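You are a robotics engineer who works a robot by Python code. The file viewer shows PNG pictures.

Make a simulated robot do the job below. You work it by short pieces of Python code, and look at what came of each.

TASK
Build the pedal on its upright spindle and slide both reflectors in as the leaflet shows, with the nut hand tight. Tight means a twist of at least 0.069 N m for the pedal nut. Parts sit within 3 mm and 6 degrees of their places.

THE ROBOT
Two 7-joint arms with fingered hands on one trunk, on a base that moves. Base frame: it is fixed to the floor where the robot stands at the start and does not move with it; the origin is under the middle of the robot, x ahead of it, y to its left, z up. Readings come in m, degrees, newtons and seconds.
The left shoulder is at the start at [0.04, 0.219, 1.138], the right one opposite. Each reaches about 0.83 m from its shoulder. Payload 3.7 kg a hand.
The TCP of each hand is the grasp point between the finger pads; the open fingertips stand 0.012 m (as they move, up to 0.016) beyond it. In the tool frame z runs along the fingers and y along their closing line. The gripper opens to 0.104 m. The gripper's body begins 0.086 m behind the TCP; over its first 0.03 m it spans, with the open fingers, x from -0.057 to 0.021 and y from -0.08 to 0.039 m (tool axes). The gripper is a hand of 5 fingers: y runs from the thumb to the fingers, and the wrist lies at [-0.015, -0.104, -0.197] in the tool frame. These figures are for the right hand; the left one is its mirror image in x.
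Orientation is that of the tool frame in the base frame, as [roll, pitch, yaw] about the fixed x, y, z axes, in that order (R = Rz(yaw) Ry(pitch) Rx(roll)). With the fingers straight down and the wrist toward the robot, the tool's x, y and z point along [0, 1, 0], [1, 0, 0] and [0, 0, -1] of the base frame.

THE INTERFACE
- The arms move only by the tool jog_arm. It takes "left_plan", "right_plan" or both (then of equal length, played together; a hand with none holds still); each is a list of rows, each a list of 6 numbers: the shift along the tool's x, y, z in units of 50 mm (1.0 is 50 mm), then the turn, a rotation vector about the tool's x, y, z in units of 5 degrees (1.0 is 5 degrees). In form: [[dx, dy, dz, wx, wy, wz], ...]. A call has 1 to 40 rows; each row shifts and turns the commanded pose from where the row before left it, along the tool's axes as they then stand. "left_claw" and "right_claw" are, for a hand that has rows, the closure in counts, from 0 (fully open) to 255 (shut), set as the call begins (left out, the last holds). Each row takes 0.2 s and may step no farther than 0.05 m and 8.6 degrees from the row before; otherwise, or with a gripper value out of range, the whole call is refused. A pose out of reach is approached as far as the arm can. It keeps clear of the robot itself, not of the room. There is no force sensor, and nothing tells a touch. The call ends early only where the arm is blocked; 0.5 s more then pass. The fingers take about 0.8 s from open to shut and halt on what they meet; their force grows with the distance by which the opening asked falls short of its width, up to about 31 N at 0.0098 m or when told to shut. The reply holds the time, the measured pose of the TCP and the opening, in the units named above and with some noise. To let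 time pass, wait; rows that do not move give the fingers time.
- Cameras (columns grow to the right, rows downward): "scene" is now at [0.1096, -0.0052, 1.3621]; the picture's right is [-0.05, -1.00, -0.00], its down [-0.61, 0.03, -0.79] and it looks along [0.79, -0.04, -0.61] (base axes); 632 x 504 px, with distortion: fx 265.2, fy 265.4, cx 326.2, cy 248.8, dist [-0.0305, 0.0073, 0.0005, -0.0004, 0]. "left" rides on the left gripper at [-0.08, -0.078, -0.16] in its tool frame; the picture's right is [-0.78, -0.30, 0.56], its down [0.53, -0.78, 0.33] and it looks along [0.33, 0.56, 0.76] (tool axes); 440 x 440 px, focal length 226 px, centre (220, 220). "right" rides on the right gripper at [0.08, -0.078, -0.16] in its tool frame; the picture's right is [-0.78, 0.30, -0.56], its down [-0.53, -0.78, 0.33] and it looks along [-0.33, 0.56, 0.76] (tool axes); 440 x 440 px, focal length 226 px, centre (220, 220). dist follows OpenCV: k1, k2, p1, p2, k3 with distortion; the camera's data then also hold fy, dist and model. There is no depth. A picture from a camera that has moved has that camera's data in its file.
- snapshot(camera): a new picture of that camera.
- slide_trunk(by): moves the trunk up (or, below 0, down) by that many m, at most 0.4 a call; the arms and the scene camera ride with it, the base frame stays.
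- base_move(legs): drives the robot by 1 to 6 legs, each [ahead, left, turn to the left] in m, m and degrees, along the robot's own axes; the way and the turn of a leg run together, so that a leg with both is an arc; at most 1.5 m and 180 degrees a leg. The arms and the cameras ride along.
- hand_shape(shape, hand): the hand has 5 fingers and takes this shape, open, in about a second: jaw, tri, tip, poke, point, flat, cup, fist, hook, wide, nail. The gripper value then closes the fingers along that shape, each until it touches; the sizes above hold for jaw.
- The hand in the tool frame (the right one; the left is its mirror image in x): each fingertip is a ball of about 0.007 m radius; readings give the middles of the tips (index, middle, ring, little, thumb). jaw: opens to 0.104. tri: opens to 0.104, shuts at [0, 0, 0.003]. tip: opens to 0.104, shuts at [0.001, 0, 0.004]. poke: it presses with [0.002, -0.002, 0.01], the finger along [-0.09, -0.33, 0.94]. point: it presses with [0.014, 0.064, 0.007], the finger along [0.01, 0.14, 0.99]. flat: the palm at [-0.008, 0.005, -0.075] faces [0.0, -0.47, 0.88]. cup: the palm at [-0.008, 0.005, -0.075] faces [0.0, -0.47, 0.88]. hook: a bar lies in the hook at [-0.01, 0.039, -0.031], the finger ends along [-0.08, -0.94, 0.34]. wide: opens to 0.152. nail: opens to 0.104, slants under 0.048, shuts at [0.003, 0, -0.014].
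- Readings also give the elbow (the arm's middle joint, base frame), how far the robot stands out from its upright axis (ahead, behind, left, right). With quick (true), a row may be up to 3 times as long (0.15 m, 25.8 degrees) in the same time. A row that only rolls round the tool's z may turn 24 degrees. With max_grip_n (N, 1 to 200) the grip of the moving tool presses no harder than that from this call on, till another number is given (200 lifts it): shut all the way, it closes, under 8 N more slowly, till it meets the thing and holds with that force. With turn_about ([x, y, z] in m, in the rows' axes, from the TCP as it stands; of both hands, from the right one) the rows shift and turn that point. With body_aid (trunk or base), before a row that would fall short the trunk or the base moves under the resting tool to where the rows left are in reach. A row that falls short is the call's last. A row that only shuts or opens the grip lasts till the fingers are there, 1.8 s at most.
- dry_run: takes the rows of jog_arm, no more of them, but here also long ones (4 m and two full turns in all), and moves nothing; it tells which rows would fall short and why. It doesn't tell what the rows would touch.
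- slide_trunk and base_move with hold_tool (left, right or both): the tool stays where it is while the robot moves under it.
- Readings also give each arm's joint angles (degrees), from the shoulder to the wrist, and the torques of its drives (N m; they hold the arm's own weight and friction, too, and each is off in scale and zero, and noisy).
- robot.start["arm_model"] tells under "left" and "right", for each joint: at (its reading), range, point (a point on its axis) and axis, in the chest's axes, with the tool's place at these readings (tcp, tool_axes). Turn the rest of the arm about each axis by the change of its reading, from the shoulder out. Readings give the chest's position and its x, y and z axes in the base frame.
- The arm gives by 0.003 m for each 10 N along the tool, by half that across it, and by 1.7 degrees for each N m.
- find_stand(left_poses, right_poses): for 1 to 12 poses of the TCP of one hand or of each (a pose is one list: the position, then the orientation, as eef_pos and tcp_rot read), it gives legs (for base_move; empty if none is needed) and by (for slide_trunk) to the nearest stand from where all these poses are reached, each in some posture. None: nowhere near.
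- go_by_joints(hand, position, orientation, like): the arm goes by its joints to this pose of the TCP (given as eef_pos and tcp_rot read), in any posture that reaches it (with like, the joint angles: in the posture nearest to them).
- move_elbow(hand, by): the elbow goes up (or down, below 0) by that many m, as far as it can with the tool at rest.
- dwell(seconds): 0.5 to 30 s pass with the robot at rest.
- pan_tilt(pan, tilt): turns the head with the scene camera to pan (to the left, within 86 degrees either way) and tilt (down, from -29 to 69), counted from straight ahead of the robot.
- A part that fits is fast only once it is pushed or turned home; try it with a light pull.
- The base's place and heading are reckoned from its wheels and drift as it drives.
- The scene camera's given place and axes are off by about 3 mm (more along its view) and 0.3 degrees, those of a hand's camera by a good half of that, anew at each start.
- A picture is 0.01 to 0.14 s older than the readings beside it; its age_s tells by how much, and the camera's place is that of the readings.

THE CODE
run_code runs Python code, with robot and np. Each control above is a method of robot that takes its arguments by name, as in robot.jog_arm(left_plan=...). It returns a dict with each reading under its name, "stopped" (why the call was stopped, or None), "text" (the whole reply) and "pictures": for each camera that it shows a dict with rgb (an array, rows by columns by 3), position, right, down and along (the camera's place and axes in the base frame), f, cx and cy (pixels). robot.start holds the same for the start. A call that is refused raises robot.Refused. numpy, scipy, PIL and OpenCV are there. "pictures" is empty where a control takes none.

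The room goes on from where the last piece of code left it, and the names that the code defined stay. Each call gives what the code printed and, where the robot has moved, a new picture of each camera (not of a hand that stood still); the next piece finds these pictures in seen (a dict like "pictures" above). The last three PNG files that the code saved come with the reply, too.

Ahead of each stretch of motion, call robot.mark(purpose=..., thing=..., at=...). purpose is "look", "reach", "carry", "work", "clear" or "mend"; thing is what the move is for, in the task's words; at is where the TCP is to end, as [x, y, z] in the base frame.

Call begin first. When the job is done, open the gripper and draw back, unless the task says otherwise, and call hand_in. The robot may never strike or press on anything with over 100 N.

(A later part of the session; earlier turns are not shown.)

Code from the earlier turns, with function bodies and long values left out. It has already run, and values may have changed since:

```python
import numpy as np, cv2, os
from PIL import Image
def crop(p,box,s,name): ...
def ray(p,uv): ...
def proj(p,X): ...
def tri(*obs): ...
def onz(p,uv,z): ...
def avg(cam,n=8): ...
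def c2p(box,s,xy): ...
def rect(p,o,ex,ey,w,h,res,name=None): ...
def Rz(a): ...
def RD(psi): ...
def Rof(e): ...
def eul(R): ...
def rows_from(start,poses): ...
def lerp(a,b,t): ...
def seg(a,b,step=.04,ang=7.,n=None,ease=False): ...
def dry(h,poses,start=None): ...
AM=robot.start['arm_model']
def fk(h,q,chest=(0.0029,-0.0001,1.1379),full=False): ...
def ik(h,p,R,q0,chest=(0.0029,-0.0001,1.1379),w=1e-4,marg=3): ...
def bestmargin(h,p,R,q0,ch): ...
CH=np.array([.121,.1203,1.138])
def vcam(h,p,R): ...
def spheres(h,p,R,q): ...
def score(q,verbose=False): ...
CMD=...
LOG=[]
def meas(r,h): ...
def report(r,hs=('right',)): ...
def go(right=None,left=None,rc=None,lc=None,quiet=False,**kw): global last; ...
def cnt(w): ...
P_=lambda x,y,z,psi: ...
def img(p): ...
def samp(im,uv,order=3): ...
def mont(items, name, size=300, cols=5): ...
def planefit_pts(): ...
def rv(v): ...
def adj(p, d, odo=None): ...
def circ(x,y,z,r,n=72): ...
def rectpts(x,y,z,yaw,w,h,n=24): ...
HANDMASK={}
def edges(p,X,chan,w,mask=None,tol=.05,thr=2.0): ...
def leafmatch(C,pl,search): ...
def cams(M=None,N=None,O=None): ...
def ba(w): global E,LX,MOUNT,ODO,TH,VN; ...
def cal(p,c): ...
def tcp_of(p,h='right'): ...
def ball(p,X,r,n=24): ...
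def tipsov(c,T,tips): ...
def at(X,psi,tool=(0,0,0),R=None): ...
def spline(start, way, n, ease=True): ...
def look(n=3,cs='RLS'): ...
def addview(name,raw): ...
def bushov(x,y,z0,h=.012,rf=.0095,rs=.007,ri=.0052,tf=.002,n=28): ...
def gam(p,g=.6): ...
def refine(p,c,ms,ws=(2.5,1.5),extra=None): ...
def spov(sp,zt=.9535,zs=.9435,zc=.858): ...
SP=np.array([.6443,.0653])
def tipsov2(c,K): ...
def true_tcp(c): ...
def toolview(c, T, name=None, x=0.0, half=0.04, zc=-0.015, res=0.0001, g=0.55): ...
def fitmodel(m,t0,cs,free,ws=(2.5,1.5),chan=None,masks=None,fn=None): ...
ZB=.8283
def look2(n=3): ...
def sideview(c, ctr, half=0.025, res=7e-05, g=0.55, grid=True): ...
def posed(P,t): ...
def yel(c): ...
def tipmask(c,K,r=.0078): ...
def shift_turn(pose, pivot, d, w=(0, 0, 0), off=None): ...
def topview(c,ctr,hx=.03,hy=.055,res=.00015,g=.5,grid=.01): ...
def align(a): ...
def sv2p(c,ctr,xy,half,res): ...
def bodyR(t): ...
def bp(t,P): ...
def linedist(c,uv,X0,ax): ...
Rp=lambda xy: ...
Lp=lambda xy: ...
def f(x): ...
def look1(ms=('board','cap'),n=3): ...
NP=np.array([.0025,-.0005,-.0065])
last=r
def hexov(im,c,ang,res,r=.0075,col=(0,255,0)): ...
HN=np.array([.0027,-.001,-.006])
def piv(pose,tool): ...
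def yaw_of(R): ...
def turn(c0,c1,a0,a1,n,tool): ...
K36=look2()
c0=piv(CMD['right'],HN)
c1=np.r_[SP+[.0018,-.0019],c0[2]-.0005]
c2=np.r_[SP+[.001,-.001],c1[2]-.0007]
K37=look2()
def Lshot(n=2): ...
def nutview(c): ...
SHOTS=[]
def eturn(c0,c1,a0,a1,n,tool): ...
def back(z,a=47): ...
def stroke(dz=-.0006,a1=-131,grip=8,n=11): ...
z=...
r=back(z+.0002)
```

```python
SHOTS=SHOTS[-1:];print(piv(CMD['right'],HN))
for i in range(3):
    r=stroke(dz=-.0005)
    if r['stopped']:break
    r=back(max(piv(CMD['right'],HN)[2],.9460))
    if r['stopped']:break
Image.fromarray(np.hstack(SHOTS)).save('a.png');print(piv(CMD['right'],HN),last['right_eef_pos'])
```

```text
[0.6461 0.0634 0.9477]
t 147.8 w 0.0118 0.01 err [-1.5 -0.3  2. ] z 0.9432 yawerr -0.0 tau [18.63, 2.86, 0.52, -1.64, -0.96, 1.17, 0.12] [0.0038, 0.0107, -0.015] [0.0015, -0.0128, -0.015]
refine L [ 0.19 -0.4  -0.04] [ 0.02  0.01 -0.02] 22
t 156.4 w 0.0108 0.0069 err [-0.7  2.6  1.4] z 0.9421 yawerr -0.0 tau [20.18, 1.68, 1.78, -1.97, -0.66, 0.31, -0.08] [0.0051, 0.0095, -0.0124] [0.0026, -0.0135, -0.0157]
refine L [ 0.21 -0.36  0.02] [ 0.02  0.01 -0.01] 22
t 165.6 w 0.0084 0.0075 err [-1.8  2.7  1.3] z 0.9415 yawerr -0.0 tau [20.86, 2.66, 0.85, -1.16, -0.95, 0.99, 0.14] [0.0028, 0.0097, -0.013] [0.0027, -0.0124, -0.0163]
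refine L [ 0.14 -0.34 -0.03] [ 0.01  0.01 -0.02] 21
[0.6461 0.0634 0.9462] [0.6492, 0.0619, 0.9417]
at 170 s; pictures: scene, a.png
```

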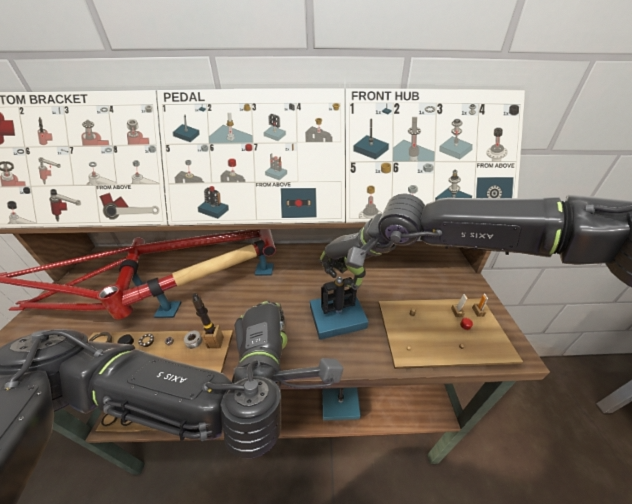

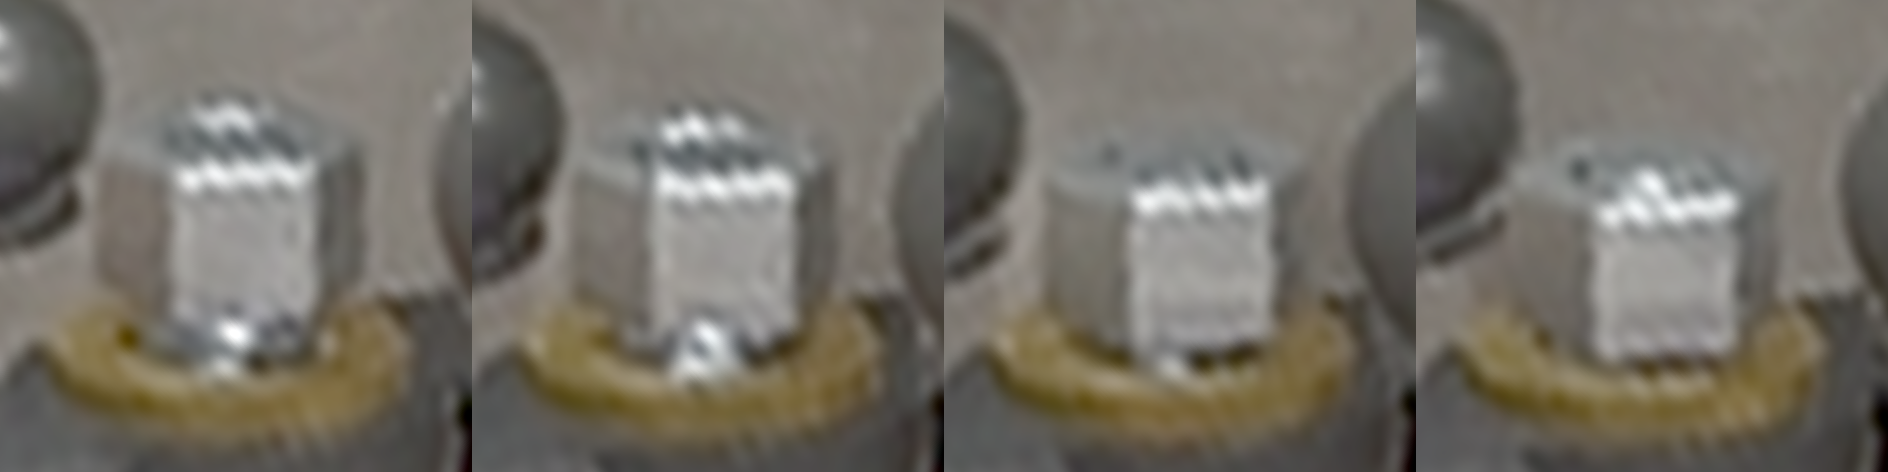

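```python
SHOTS=[nutview(Lshot(3))]
r=stroke(dz=0,grip=12)
K38=look2(2)
SHOTS.append(nutview(K38['L']))
Image.fromarray(np.hstack(SHOTS+[cv2.resize(topview(K38['R'],[*SP,.954],hx=.018,hy=.018,res=.00005,grid=.005,g=.5),(472,472))])).save('a.png')
```

```text
refine L [ 0.17 -0.35 -0.05] [ 0.02  0.01 -0.02] 21
t 174.4 w 0.0092 0.0081 err [-0.2  1.3  2.9] z 0.9431 yawerr 0.2 tau [18.87, 2.67, 0.86, -1.52, -0.89, 0.29, 0.09] [0.004, 0.0108, -0.0126] [0.0, -0.0141, -0.0156]
tcp [0.6424 0.0658 0.9424] minus cmd mm [-0.4  1.1  2.2] rot [-0.09 -0.27  0.22]
refine R [ 0.05 -0.15  0.16] [0.01 0.01 0.  ] 21
refine L [ 0.77  0.92 -0.34] [-0.06  0.05  0.03] 27
true tcp [0.6423 0.0656 0.9424] [-0.6  0.9  2.2]
at 174 s; pictures: scene, right, a.png
```

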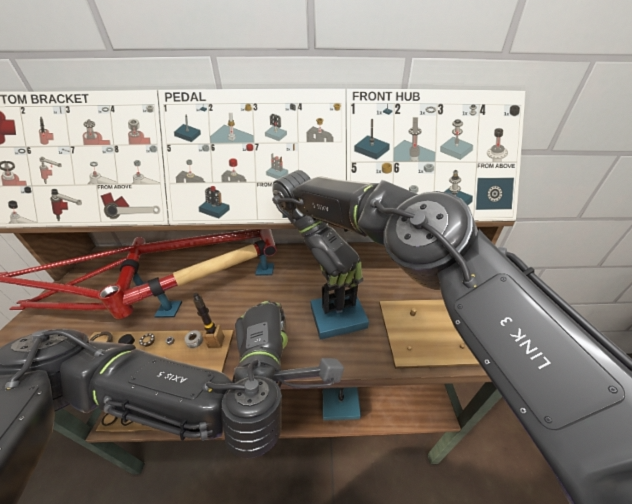

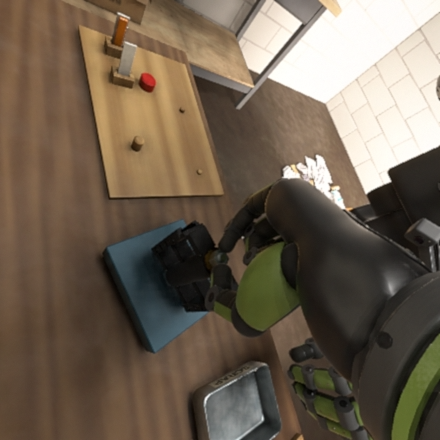

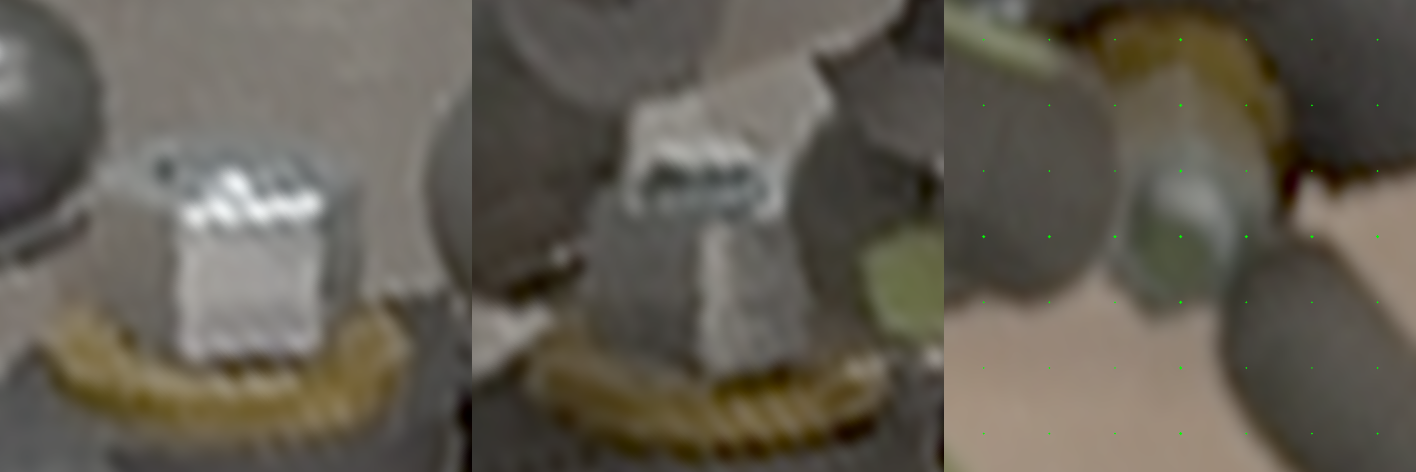

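```python
c0=piv(CMD['right'],HN)
go(right=[CMD['right']],rc=200,quiet=True)
r=go(right=eturn(c0,np.r_[SP+[.001,-.001],.9458],-131,-44,6,HN))
K39=look2(3)
def nutpanel(K):
    a=topview(K['R'],[*SP,.954],hx=.018,hy=.018,res=.00005,grid=.005,g=.55)
    return np.hstack([a,cv2.resize(sideview(K['L'],[*SP,.952],half=.018,res=.00005),a.shape[:2][::-1])])
Image.fromarray(nutpanel(K39)).save('a.png');print(K39['tips'])
```

```text
right t 178.0 pos [0.6446 0.0613 0.9418] err mm [ 0.5 -0.4  2. ] rot err [-0.14 -0.   -0.2 ] w 0.0234 q [107.7, 10.6, -112.5, 91.1, -104.2, 90.9, -56.8] tau [16.67, 0.61, 5.15, -0.2, -0.69, 0.32, -0.09]
tcp [0.6449 0.063  0.9405] minus cmd mm [0.8 1.3 0.7] rot [-0.17  0.14  0.03]
refine R [ 0.84 -0.25  0.97] [ 0.03  0.07 -0.01] 36
refine L [ 0.77  0.89 -0.48] [-0.05  0.06  0.03] 25
true tcp [0.6451 0.0615 0.9405] [ 0.9 -0.2  0.7]
[[0.0033, 0.0193, -0.0139], [0.0022, -0.0189, -0.0151]]
at 178 s; pictures: scene, right, a.png
```

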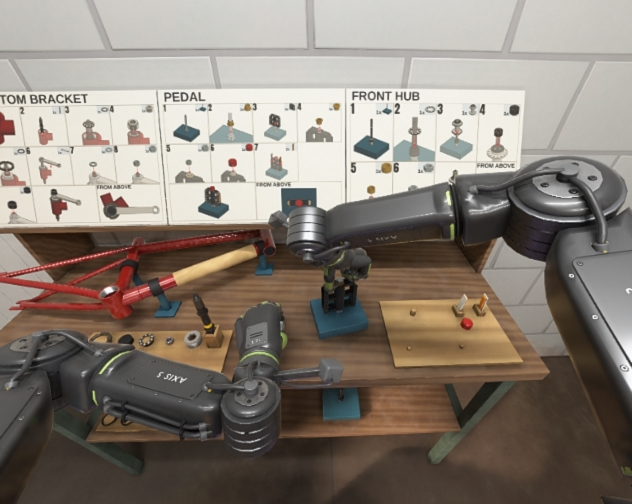

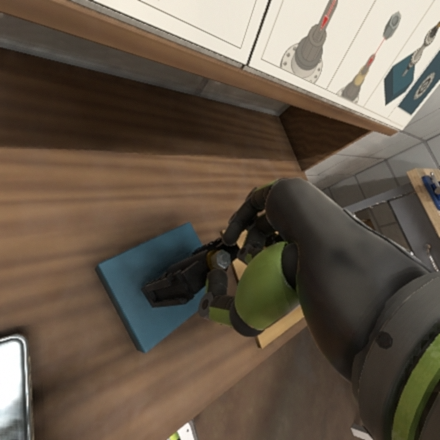

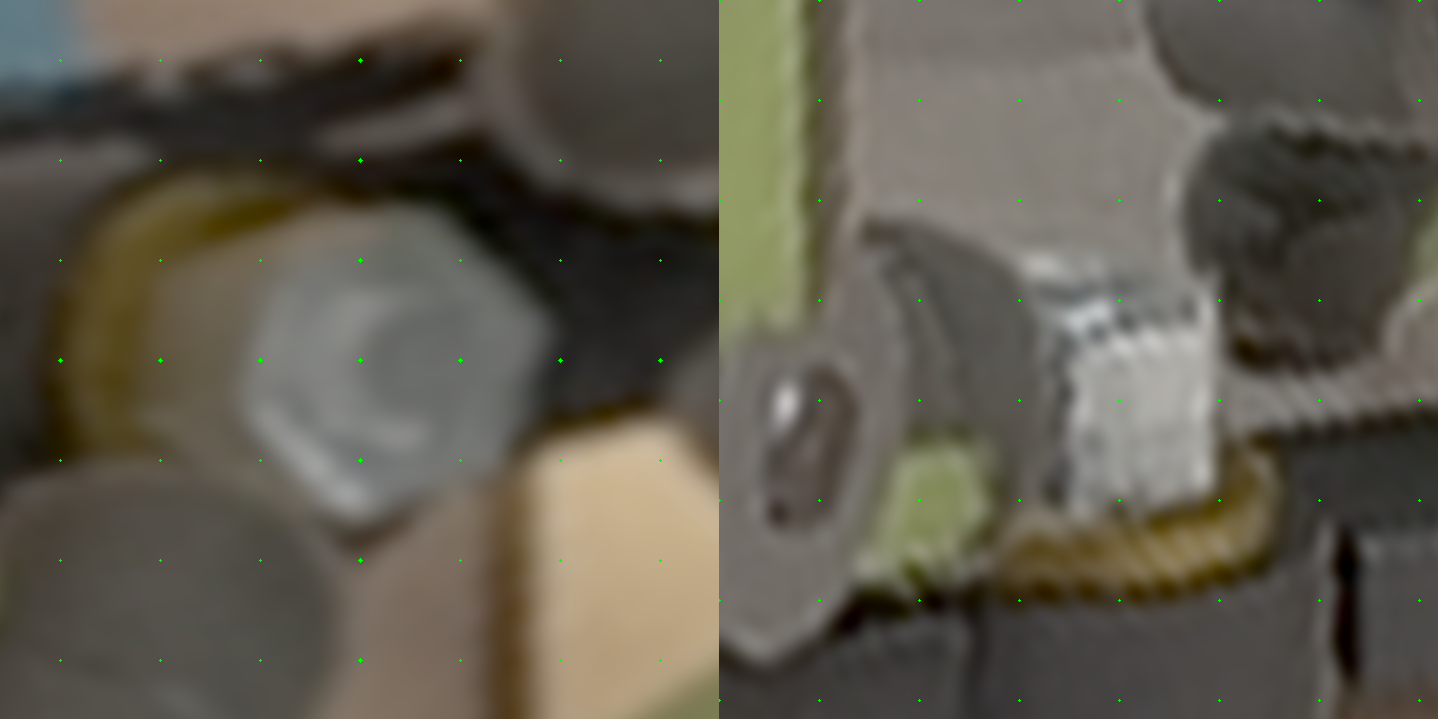

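```python
c0=piv(CMD['right'],HN);c1=c0+[-.0008,.0006,0]
go(right=turn(c0,c1,-44,-44,1,HN),rc=255,max_grip_n=22,quiet=True)
r=go(right=[CMD['right']],rc=255);print(r['right_fingertips'][0],r['right_fingertips'][4])
r=go(right=turn(c1,c1,-44,-69,5,HN));print(r['right_fingertips'][0],r['right_fingertips'][4])
K40=look2(3)
Image.fromarray(nutpanel(K40)).save('a.png')
```

```text
right t 179.4 pos [0.6437 0.0627 0.941 ] err mm [0.4 0.4 1.2] rot err [-0.21 -0.07 -0.2 ] w 0.0095 q [107.7, 10.6, -112.5, 91.2, -104.2, 91.0, -56.6] tau [17.46, 1.19, 5.54, 0.48, -0.59, 0.18, -0.1]
[0.0031, 0.011, -0.0135] [0.0027, -0.013, -0.0165]
right t 180.8 pos [0.6449 0.0636 0.9416] err mm [2.6 0.6 1.8] rot err [-0.19 -0.07  0.1 ] w 0.0079 q [105.0, 3.8, -111.2, 77.7, -95.3, 102.0, -41.9] tau [14.74, 0.12, 4.06, 1.09, 0.67, 0.3, 0.0]
[0.0043, 0.0114, -0.0132] [-0.0004, -0.0132, -0.0159]
tcp [0.6437 0.0634 0.942 ] minus cmd mm [1.4 0.4 2.2] rot [-0.04  0.01  0.13]
refine R [-1.2  -0.45 -0.86] [ 0.02 -0.09  0.03] 34
refine L [ 0.51  0.91 -0.46] [-0.05  0.04  0.03] 23
true tcp [0.6451 0.0645 0.9419] [2.8 1.5 2.1]
at 181 s; pictures: scene, right, a.png
```

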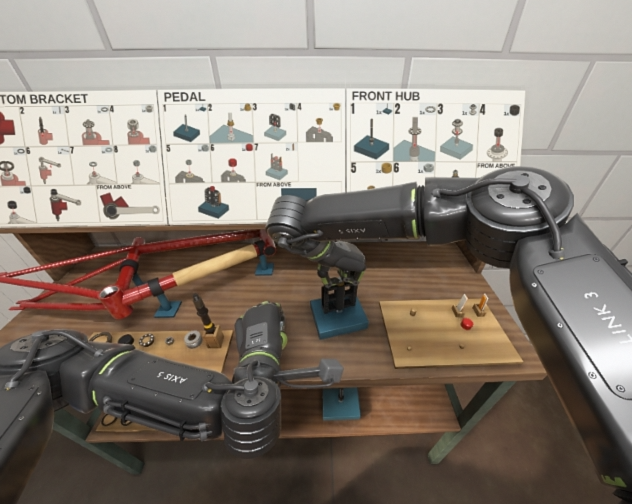

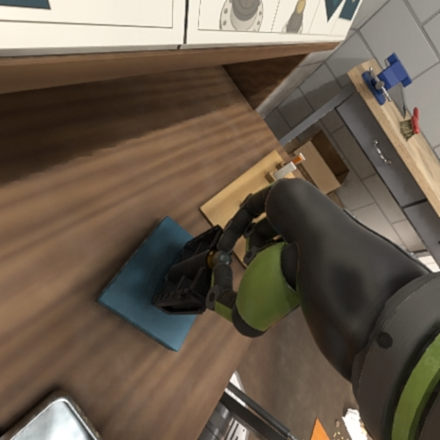

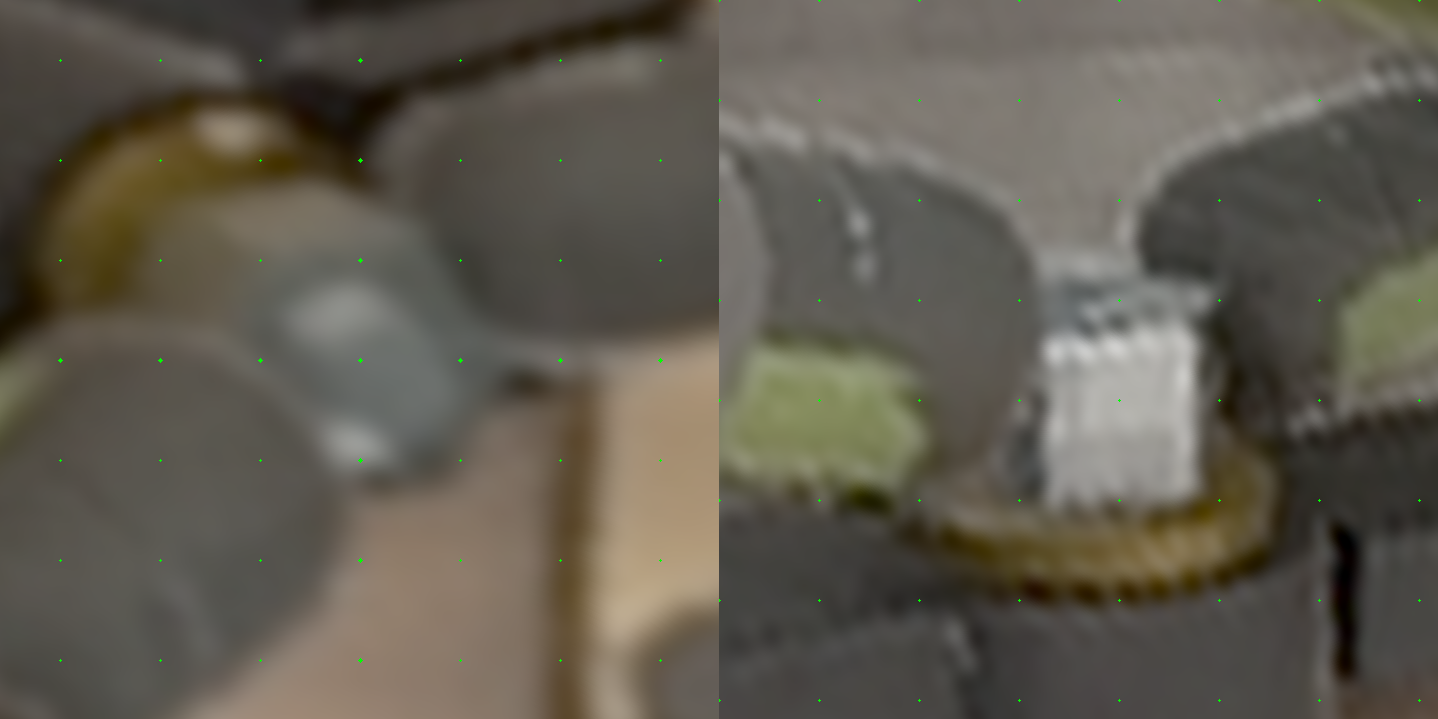

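```python
c1=piv(CMD['right'],HN);c2=c1+[.0008,0,0]
r=go(right=turn(c1,c2,-69,-92,5,HN));print(r['right_fingertips'][0],r['right_fingertips'][4])
K41=look2(3)
Image.fromarray(nutpanel(K41)).save('a.png')
```

```text
right t 182.2 pos [0.647  0.0639 0.9421] err mm [ 4.4 -0.1  2.3] rot err [-0.21 -0.39 -0.3 ] w 0.0079 q [102.8, -2.1, -111.9, 62.6, -85.9, 109.6, -29.0] tau [15.7, -1.05, 4.57, 1.87, 1.75, 1.52, -0.19]
[0.0043, 0.0114, -0.0132] [0.0008, -0.0146, -0.0139]
tcp [0.6455 0.0646 0.9417] minus cmd mm [3.  0.6 1.9] rot [-0.04 -0.34 -0.33]
refine R [ 0.29 -0.81  0.1 ] [0.05 0.02 0.01] 14
refine L [ 0.42  0.56 -0.22] [-0.04  0.03  0.02] 24
true tcp [0.6457 0.0637 0.9421] [ 3.1 -0.3  2.3]
at 182 s; pictures: scene, right, a.png
```

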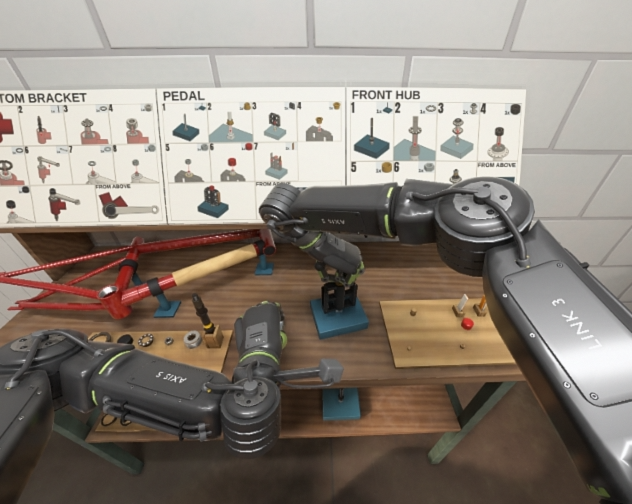

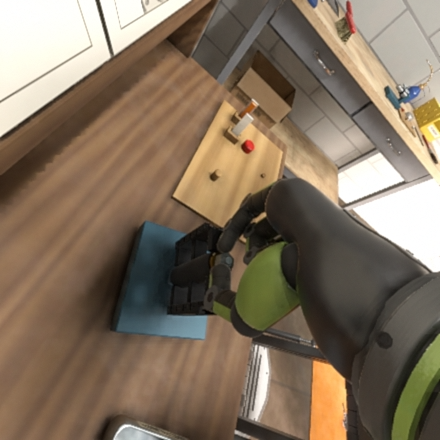

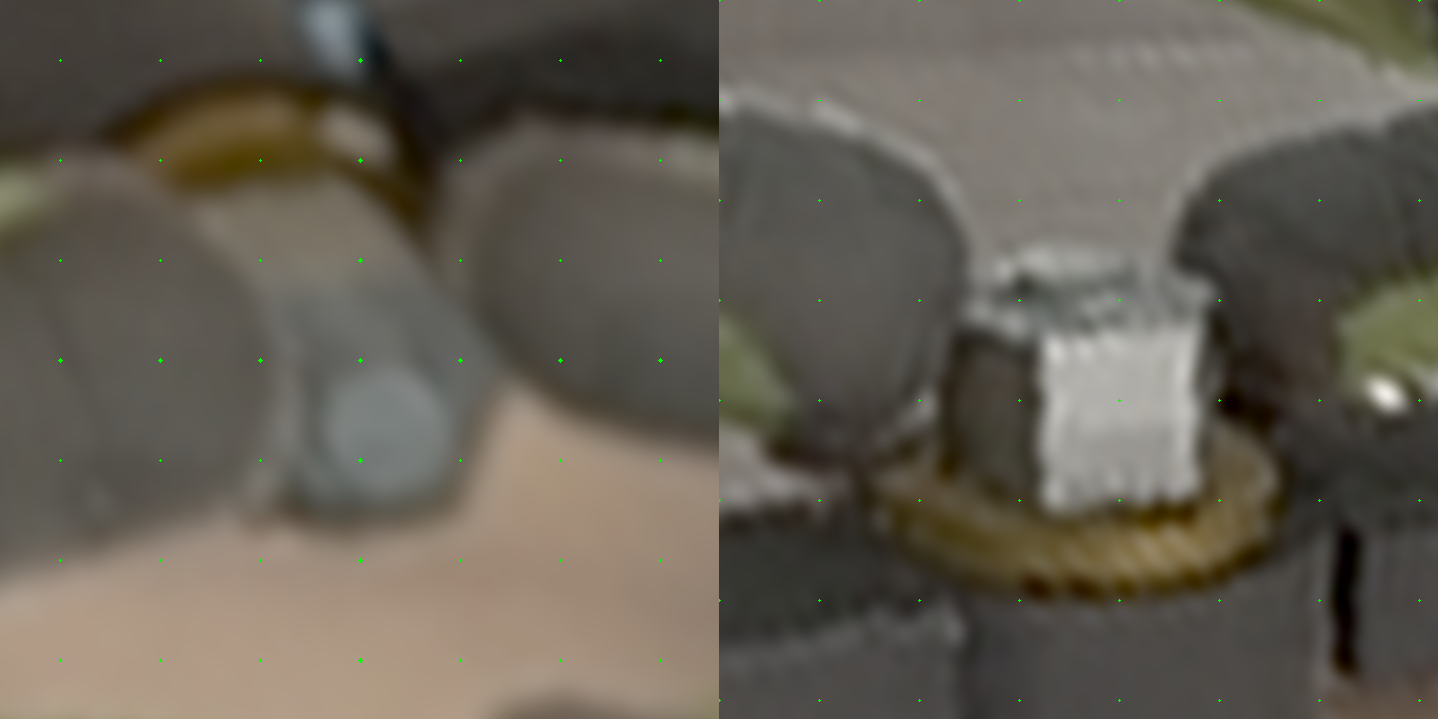

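```python
c0=piv(CMD['right'],HN);c1=np.r_[SP+[.0012,-.0008],.9449]
go(right=[CMD['right']],rc=205,quiet=True)
r=go(right=eturn(c0,c1,-92,-55,3,HN))
La=Lshot(3)
go(right=[CMD['right']],rc=255,max_grip_n=31,quiet=True)
r=go(right=turn(c1,c1+[.001,0,0],-55,-88,7,HN));print(r['right_fingertips'][0],r['right_fingertips'][4])
K42=look2(3)
Image.fromarray(nutpanel(K42)).save('a.png')
Image.fromarray(np.hstack([nutview(c) for c in (K39['L'],K41['L'],La,K42['L'])])).save('b.png')
```

```text
right t 184.6 pos [0.6429 0.0623 0.9404] err mm [-1.   0.2  1.5] rot err [-0.2   0.11 -0.1 ] w 0.0208 q [107.7, 6.9, -113.7, 85.8, -98.8, 94.7, -49.4] tau [18.13, 1.61, 4.95, -0.08, -0.56, 0.51, 0.01]
refine L [ 0.4   0.52 -0.37] [-0.03  0.04  0.01] 21
right t 187.9 pos [0.643  0.0645 0.9397] err mm [-0.8  1.1  0.8] rot err [-0.11  0.3  -0.1 ] w 0.0105 q [103.1, -1.3, -112.3, 65.2, -86.9, 107.9, -31.6] tau [17.86, 2.02, 2.81, -1.41, -1.39, -0.28, 0.12]
[0.0034, 0.0132, -0.0117] [0.0026, -0.0152, -0.0137]
tcp [0.6424 0.064  0.9401] minus cmd mm [-1.4  0.6  1.2] rot [-0.01  0.21 -0.05]
refine R [ 0.17 -0.28  0.62] [0.03 0.02 0.  ] 23
refine L [ 0.44  0.38 -0.04] [-0.02  0.03  0.01] 27
true tcp [0.6422 0.0633 0.9399] [-1.6 -0.1  1. ]
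at 188 s; pictures: scene, right, a.png, b.png
```

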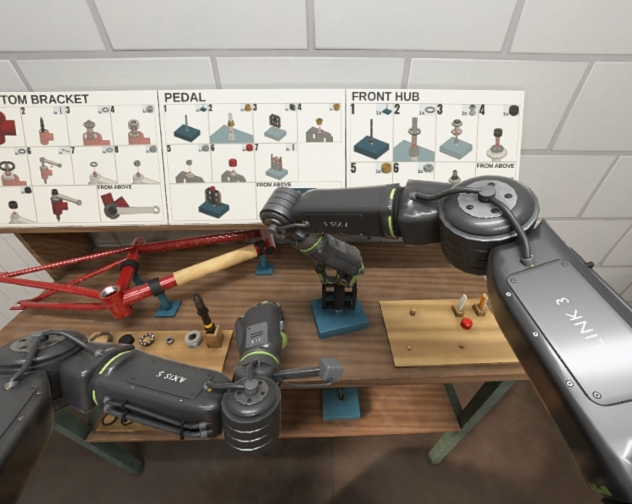

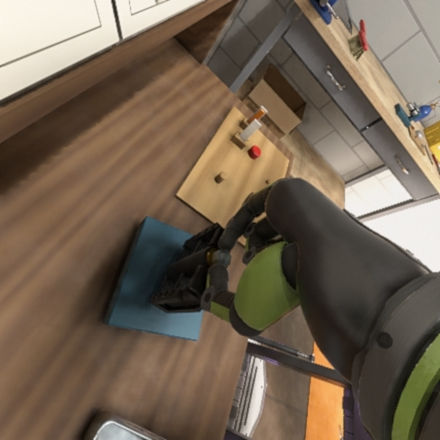

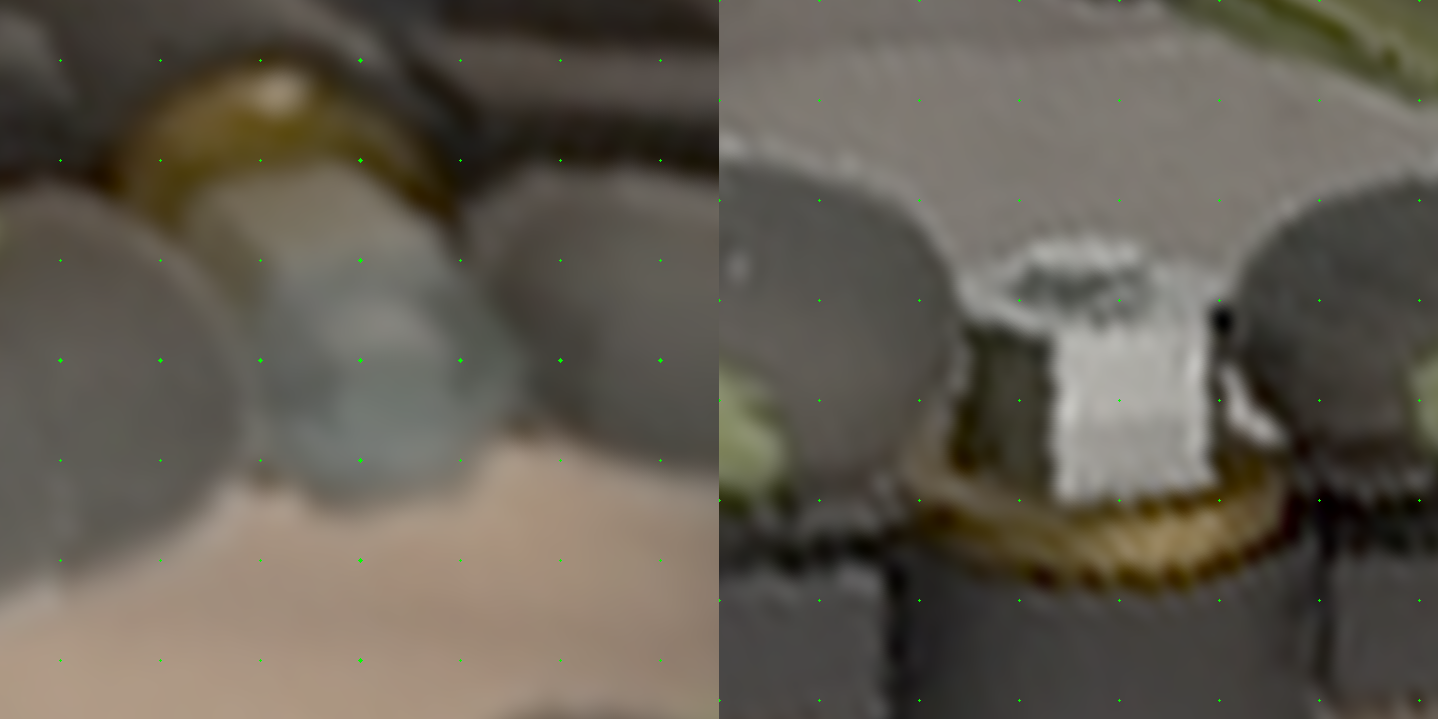

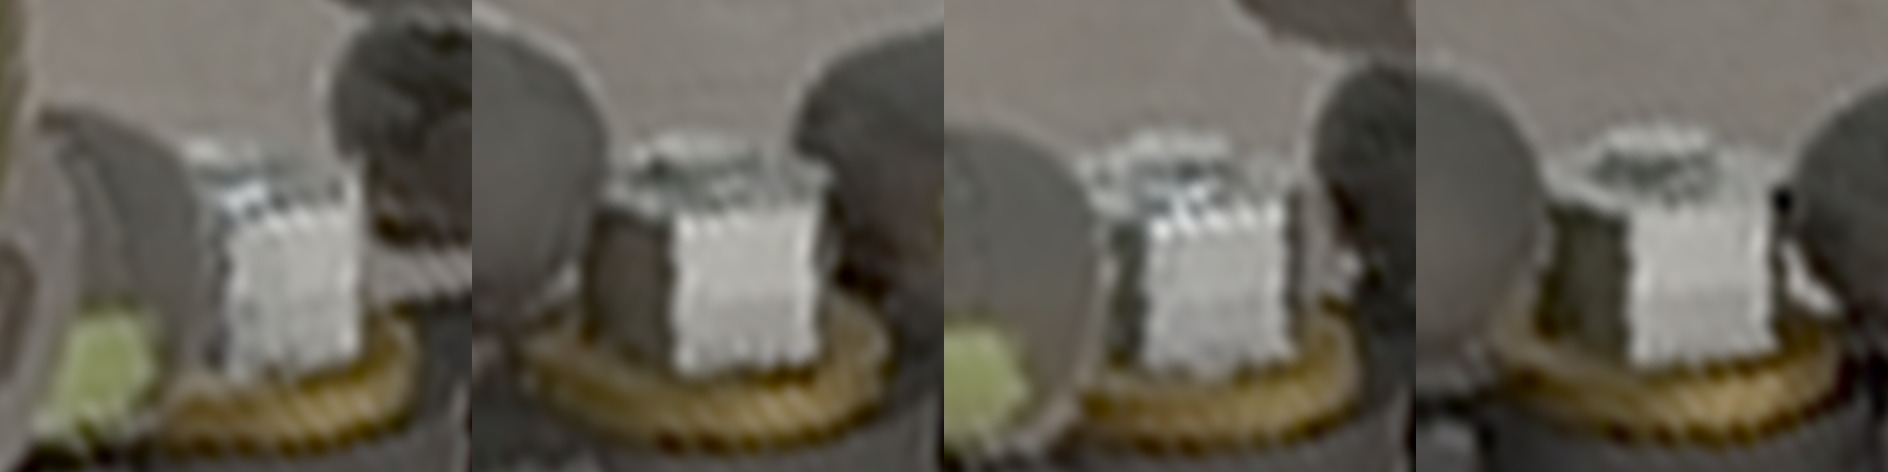

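```python
def jac(q,pt,ch=CH):
    m=AM['right'];R=np.eye(3);t=np.zeros(3);J=[]
    for i in range(7):
        a=np.array(m['axis'][i]);a=a/np.linalg.norm(a);p=np.array(m['point'][i]);A=R@a;Pp=R@p+t+ch
        J.append(np.r_[np.cross(A,pt-Pp),A]);Ri=rv(a*np.radians(q[i]-m['at'][i]));t=t+R@(p-Ri@p);R=R@Ri
    return np.array(J)
def gfeat(q):
    m=AM['right'];R=np.eye(3);t=np.zeros(3);AX=[];PP=[];RR=[]
    for i in range(7):
        a=np.array(m['axis'][i]);a=a/np.linalg.norm(a);p=np.array(m['point'][i]);AX.append(R@a);PP.append(R@p+t)
        Ri=rv(a*np.radians(q[i]-m['at'][i]));t=t+R@(p-Ri@p);R=R@Ri;RR.append(R)
    F=np.zeros((7,35));up=np.array([0,0,1.])
    for j in range(7):
        for i in range(j,7):
            F[j,4*i]=np.cross(PP[i]-PP[j],up)@AX[j]
            for k in range(3):F[j,4*i+1+k]=np.cross(RR[i][:,k],up)@AX[j]
        F[j,28+j]=1
    return F
free=[r for c,r in LOG if r['right_gripper_width']>.019 and abs(r['right_joint angles'][5])<113]
SIG=np.array([.6,.6,.4,.35,.08,.1,.05])
A=np.concatenate([gfeat(r['right_joint angles'])/SIG[:,None] for r in free]);b=np.concatenate([np.array(r['right_joint torques'])/SIG for r in free])
GP=np.linalg.solve(A.T@A+np.eye(35)*.05,A.T@b);print(len(free),((A@GP-b).reshape(-1,7)*SIG).std(0).round(2))
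def wrench(r,pt,tz=True):
    q=r['right_joint angles'];d=np.array(r['right_joint torques'])-gfeat(q)@GP;J=jac(q,np.array(pt))[:,[0,1,2,5] if tz else [0,1,2]]/SIG[:,None]
    Ci=np.linalg.inv(J.T@J);return Ci@J.T@(d/SIG),np.sqrt(np.diag(Ci))
for c,r in LOG[-16:]:
    w,s=wrench(r,[*SP,.953]);print(r['clock'],round(yaw_of(c['right'][1])),r['right_gripper_width'],w.round(2),s.round(2))
```

```text
29 [0.38 0.37 0.26 0.24 0.04 0.08 0.05]
162.9 47 0.0084 [-1.57 -0.84  0.44  0.01] [0.66 0.68 1.02 0.06]
165.6 -131 0.0075 [ 1.43 -3.02  1.19 -0.01] [0.48 0.57 0.95 0.06]
167.6 -131 0.0224 [-0.64  0.37 -0.57 -0.04] [0.48 0.56 0.94 0.06]
170.1 47 0.0224 [ 0.43  0.73 -0.52  0.04] [0.66 0.68 1.01 0.06]
171.6 47 0.0092 [-3.31 -1.27 -0.11  0.02] [0.65 0.68 1.01 0.06]
174.4 -131 0.0081 [ 2.97 -2.17 -2.66 -0.02] [0.47 0.56 0.94 0.06]
175.7 -131 0.0238 [-0.35 -0.18 -0.97  0.04] [0.47 0.55 0.94 0.06]
178.0 -44 0.0234 [ 0.38  0.   -0.84  0.08] [0.58 0.46 0.93 0.06]
178.7 -44 0.0151 [-0.3  -0.09  0.82  0.03] [0.58 0.46 0.93 0.06]
179.4 -44 0.0095 [-0.56  0.84  0.15  0.09] [0.58 0.46 0.93 0.06]
180.8 -69 0.0079 [-3.26  1.27 -5.53 -0.25] [0.46 0.53 0.91 0.06]
182.2 -92 0.0079 [-10.26   1.41  -1.72  -0.26] [0.39 0.58 0.91 0.06]
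183.5 -92 0.0217 [-0.   -0.22  0.12  0.02] [0.4  0.59 0.91 0.06]
184.6 -55 0.0208 [-0.43  0.12  0.6  -0.05] [0.53 0.49 0.92 0.06]
185.9 -55 0.0115 [ 0.71 -0.2  -2.28  0.03] [0.53 0.49 0.92 0.06]
187.9 -88 0.0105 [ 6.45 -0.57 -4.22  0.01] [0.4  0.58 0.91 0.06]
at 188 s; pictures: none, as the robot has not moved
```

```python
robot.mark(purpose='clear',thing='pedal nut',at=[.643,.064,.975])
p,R=CMD['right']
go(right=[(p+[0,0,.0015],R)],rc=160,quiet=True)
CAP=np.array([.5992,-.2406,.8308]);OFF=np.array([-.001,.001,.0015])
ps=spline(CMD['right'],[(p+[0,0,.035],R),at([.62,-.04,.985],-92,NP),at([.597,-.215,.95],-98,NP),at(CAP+[-.001,0,.06],-100,NP),at(CAP+[0,0,.017],-100,NP)],17)
print(dry('right',ps+[at(CAP,-100,NP)])[:200])
robot.mark(purpose='reach',thing='cap',at=[.597,-.24,.824])
r=go(right=ps)
K43=look1(['board','cap'])
L43=Lshot(3)
Image.fromarray(topview(K43['R'],[*CAP[:2],.842],hx=.06,hy=.06,res=.00013,grid=.01,g=.8)).save('a.png')
Image.fromarray(sideview(L43,[*SP,.91],half=.06,res=.00011)).save('b.png')
print('cap in tool',K43['T'][1].T@(CAP-K43['T'][0]),K43['tips'])
```

```text
every row is in reach
right fingertips at the last pose, as now bent (base frame): [[0.595, -0.268, 0.837], [0.59, -0.236, 0.872], [0.574, -0.231, 0.882], [0.562, -0.227, 0.887], [0.604, -0.215, 0.839
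right t 193.7 pos [ 0.5975 -0.2394  0.8419] err mm [-0.2  2.3  2.1] rot err [ 0.12  0.08 -0.1 ] w 0.0395 q [103.7, 41.6, -129.3, 92.1, -100.0, 91.3, -30.5] tau [15.38, -1.6, 4.15, 0.46, -0.35, 0.7, -0.07]
tcp [ 0.5961 -0.2401  0.8412] minus cmd mm [-1.6  1.6  1.4] rot [ 0.3   0.11 -0.  ]
refine R [-0.34 -1.07  0.02] [ 0.03 -0.    0.05] 47
true tcp [ 0.5968 -0.2411  0.8413] [-0.8  0.6  1.5]
refine L [0.03 0.58 0.24] [-0.04 -0.01  0.02] 22
cap in tool [ 0.0023 -0.0008  0.0105] [[0.0022, 0.0267, -0.0126], [0.0022, -0.0271, -0.015]]
at 194 s; pictures: scene, right, a.png, b.png
```

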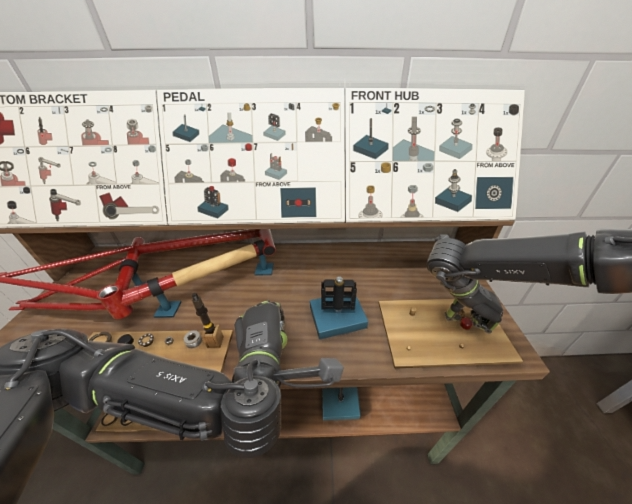

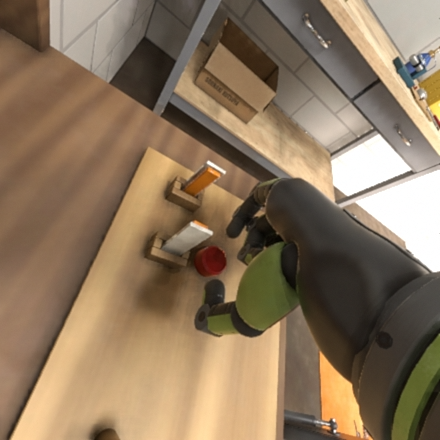

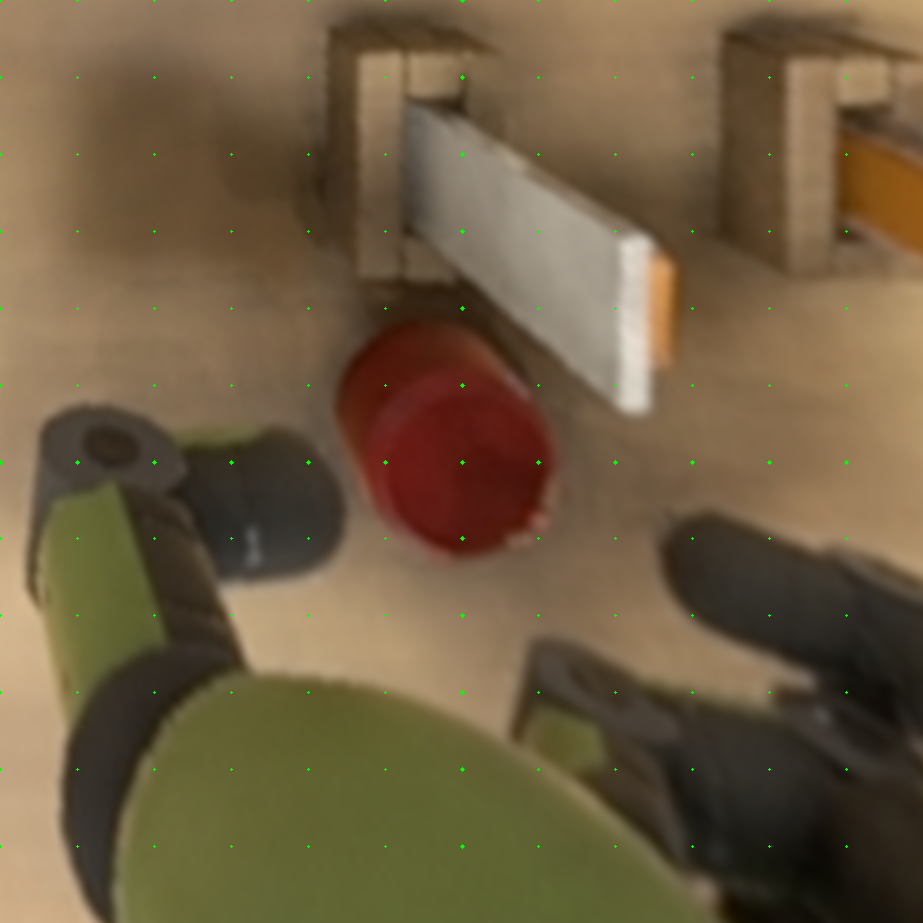

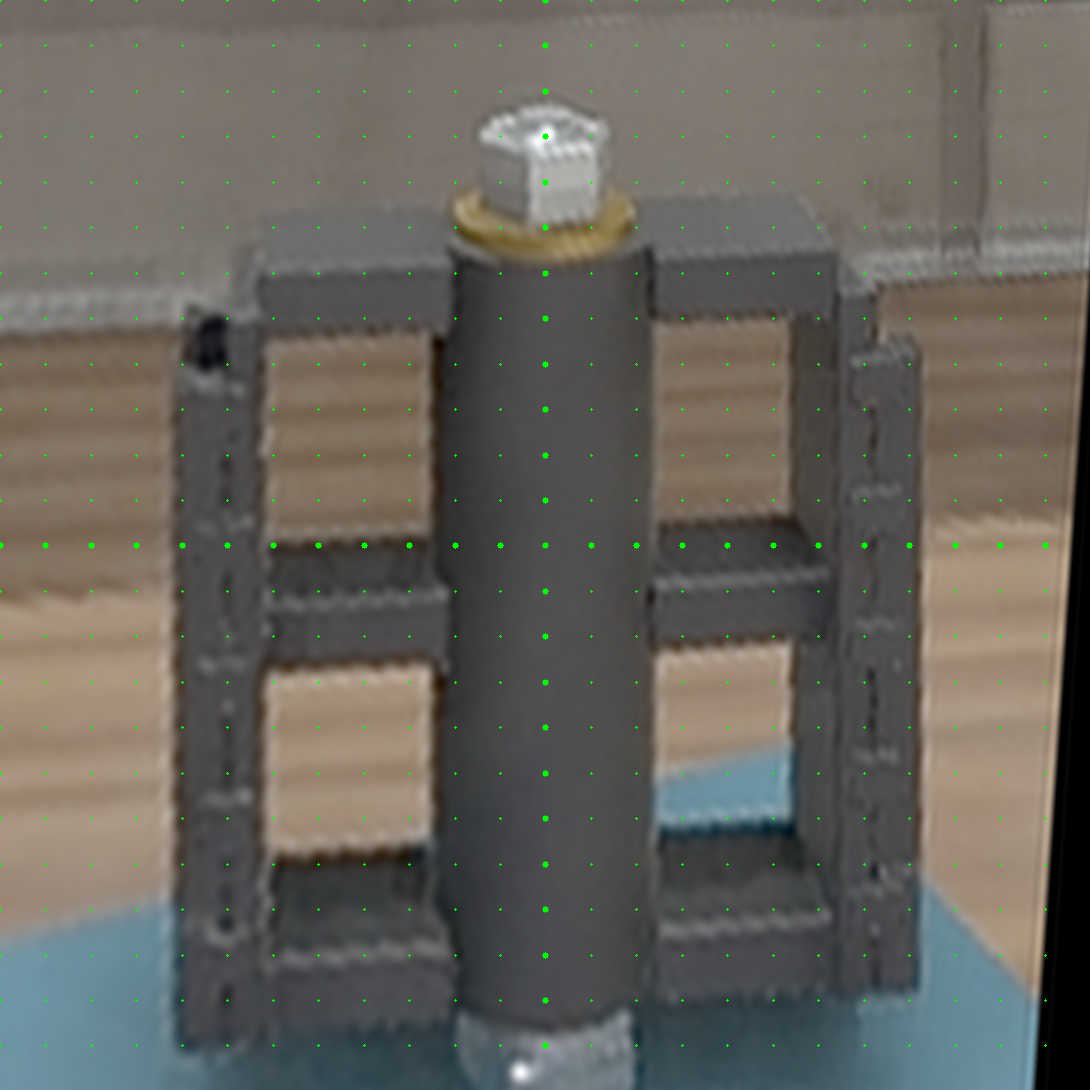

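```python
p,R=CMD['right'];g=(p+R@[0,-.0004,.0178],R)
r=go(right=seg(CMD['right'],g,n=4,ease=True),rc=168,quiet=True)
r=go(right=[g],rc=255,max_grip_n=6)
r=robot.dwell(seconds=.5);last=r;print(r['clock'],r['right_gripper_width'],r['right_fingertips'])
K44=look1(['board'],2)
Image.fromarray(topview(K44['R'],[*CAP[:2],.842],hx=.035,hy=.035,res=.0001,grid=.005,g=.7)).save('a.png')
print('cap in tool',K44['T'][1].T@(np.r_[CAP[:2],ZB]-K44['T'][0]),K44['tips'])
```

```text
right t 196.8 pos [ 0.5982 -0.2395  0.8226] err mm [0.5 1.8 0.6] rot err [ 0.12  0.08 -0.1 ] w 0.0194 q [100.0, 41.9, -126.5, 90.9, -102.4, 91.7, -30.3] tau [16.15, -0.96, 4.13, 1.04, -0.29, 0.59, -0.11]
197.7 0.019 [[0.0026, 0.0172, -0.0134], [-0.008, -0.0034, -0.0597], [-0.0258, -0.0063, -0.0643], [-0.0365, -0.0054, -0.0695], [0.0028, -0.0181, -0.0146]]
tcp [ 0.5987 -0.2406  0.8232] minus cmd mm [1.  0.7 1.2] rot [ 0.22  0.09 -0.13]
refine R [-0.02  0.75  0.72] [-0.02 -0.01  0.01] 31
true tcp [ 0.5981 -0.2402  0.8224] [0.4 1.1 0.4]
cap in tool [ 0.0011  0.0002 -0.0059] [[0.0026, 0.0172, -0.0134], [0.0028, -0.0181, -0.0146]]
at 199 s; pictures: scene, right, a.png
```

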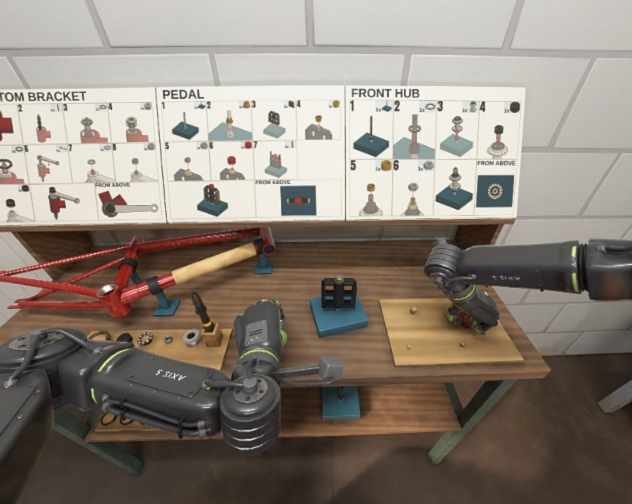

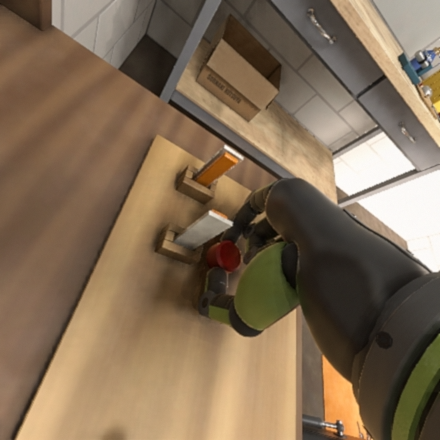

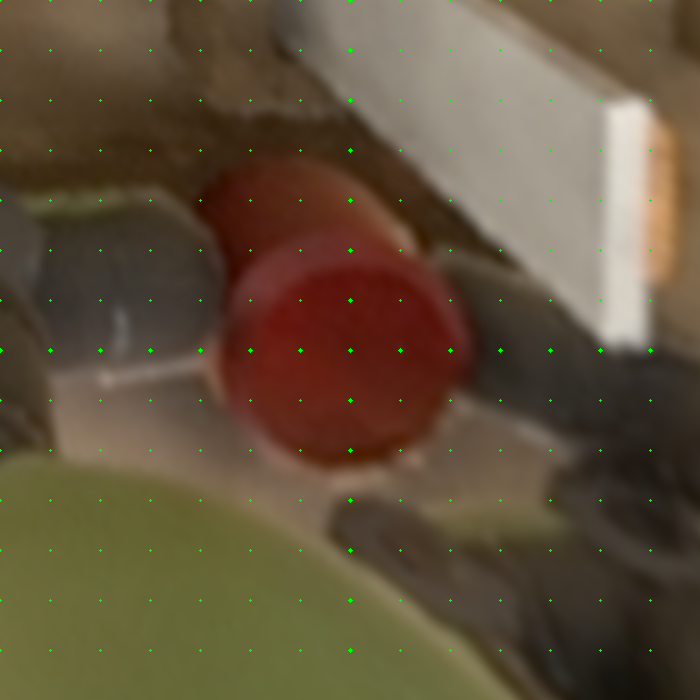

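```python
robot.mark(purpose='carry',thing='cap',at=[.642,.064,.957])
p,R=CMD['right']
r=go(right=[(p+[-z*.1,0,z],R) for z in (.005,.013,.022,.032)])
if r['right_gripper_width']>.016:
    HC=np.array([.0012,-.0004,-.006]);OFF=np.array([-.001,.0,.001])
    r=go(right=spline(CMD['right'],[at([.594,-.235,.92],-99,HC),at([.612,-.10,.975],-88,HC),at([.64,.04,.977],-77,HC),at([*SP,.963],-75,HC)],14))
    K45=look2()
    Image.fromarray(np.hstack([sideview(K45[c],[*SP,.96]) for c in 'RL'])).save('a.png')
```

```text
right t 201.8 pos [ 0.5934 -0.2392  0.855 ] err mm [-1.1  2.1  1. ] rot err [ 0.12  0.08 -0.1 ] w 0.019 q [104.0, 43.9, -125.6, 94.1, -101.1, 95.2, -31.2] tau [15.08, -1.84, 4.72, 0.71, -0.42, 0.56, 0.05]
right t 205.6 pos [0.6452 0.066  0.9588] err mm [1.  1.4 2.8] rot err [-0.14 -0.24 -0.3 ] w 0.019 q [109.1, 0.9, -114.3, 73.1, -87.7, 102.8, -39.6] tau [18.57, 1.87, 3.84, 0.3, -0.59, 0.45, 0.02]
tcp [0.6451 0.0667 0.9581] minus cmd mm [0.8 2.1 2.1] rot [ 0.1  -0.15 -0.16]
refine R [-0.88 -1.13 -0.29] [ 0.07 -0.06  0.03] 37
refine L [0.33 0.06 0.08] [-0.01  0.01 -0.  ] 26
true tcp [0.6468 0.0665 0.9581] [2.6 1.9 2.1]
at 206 s; pictures: scene, right, a.png
```

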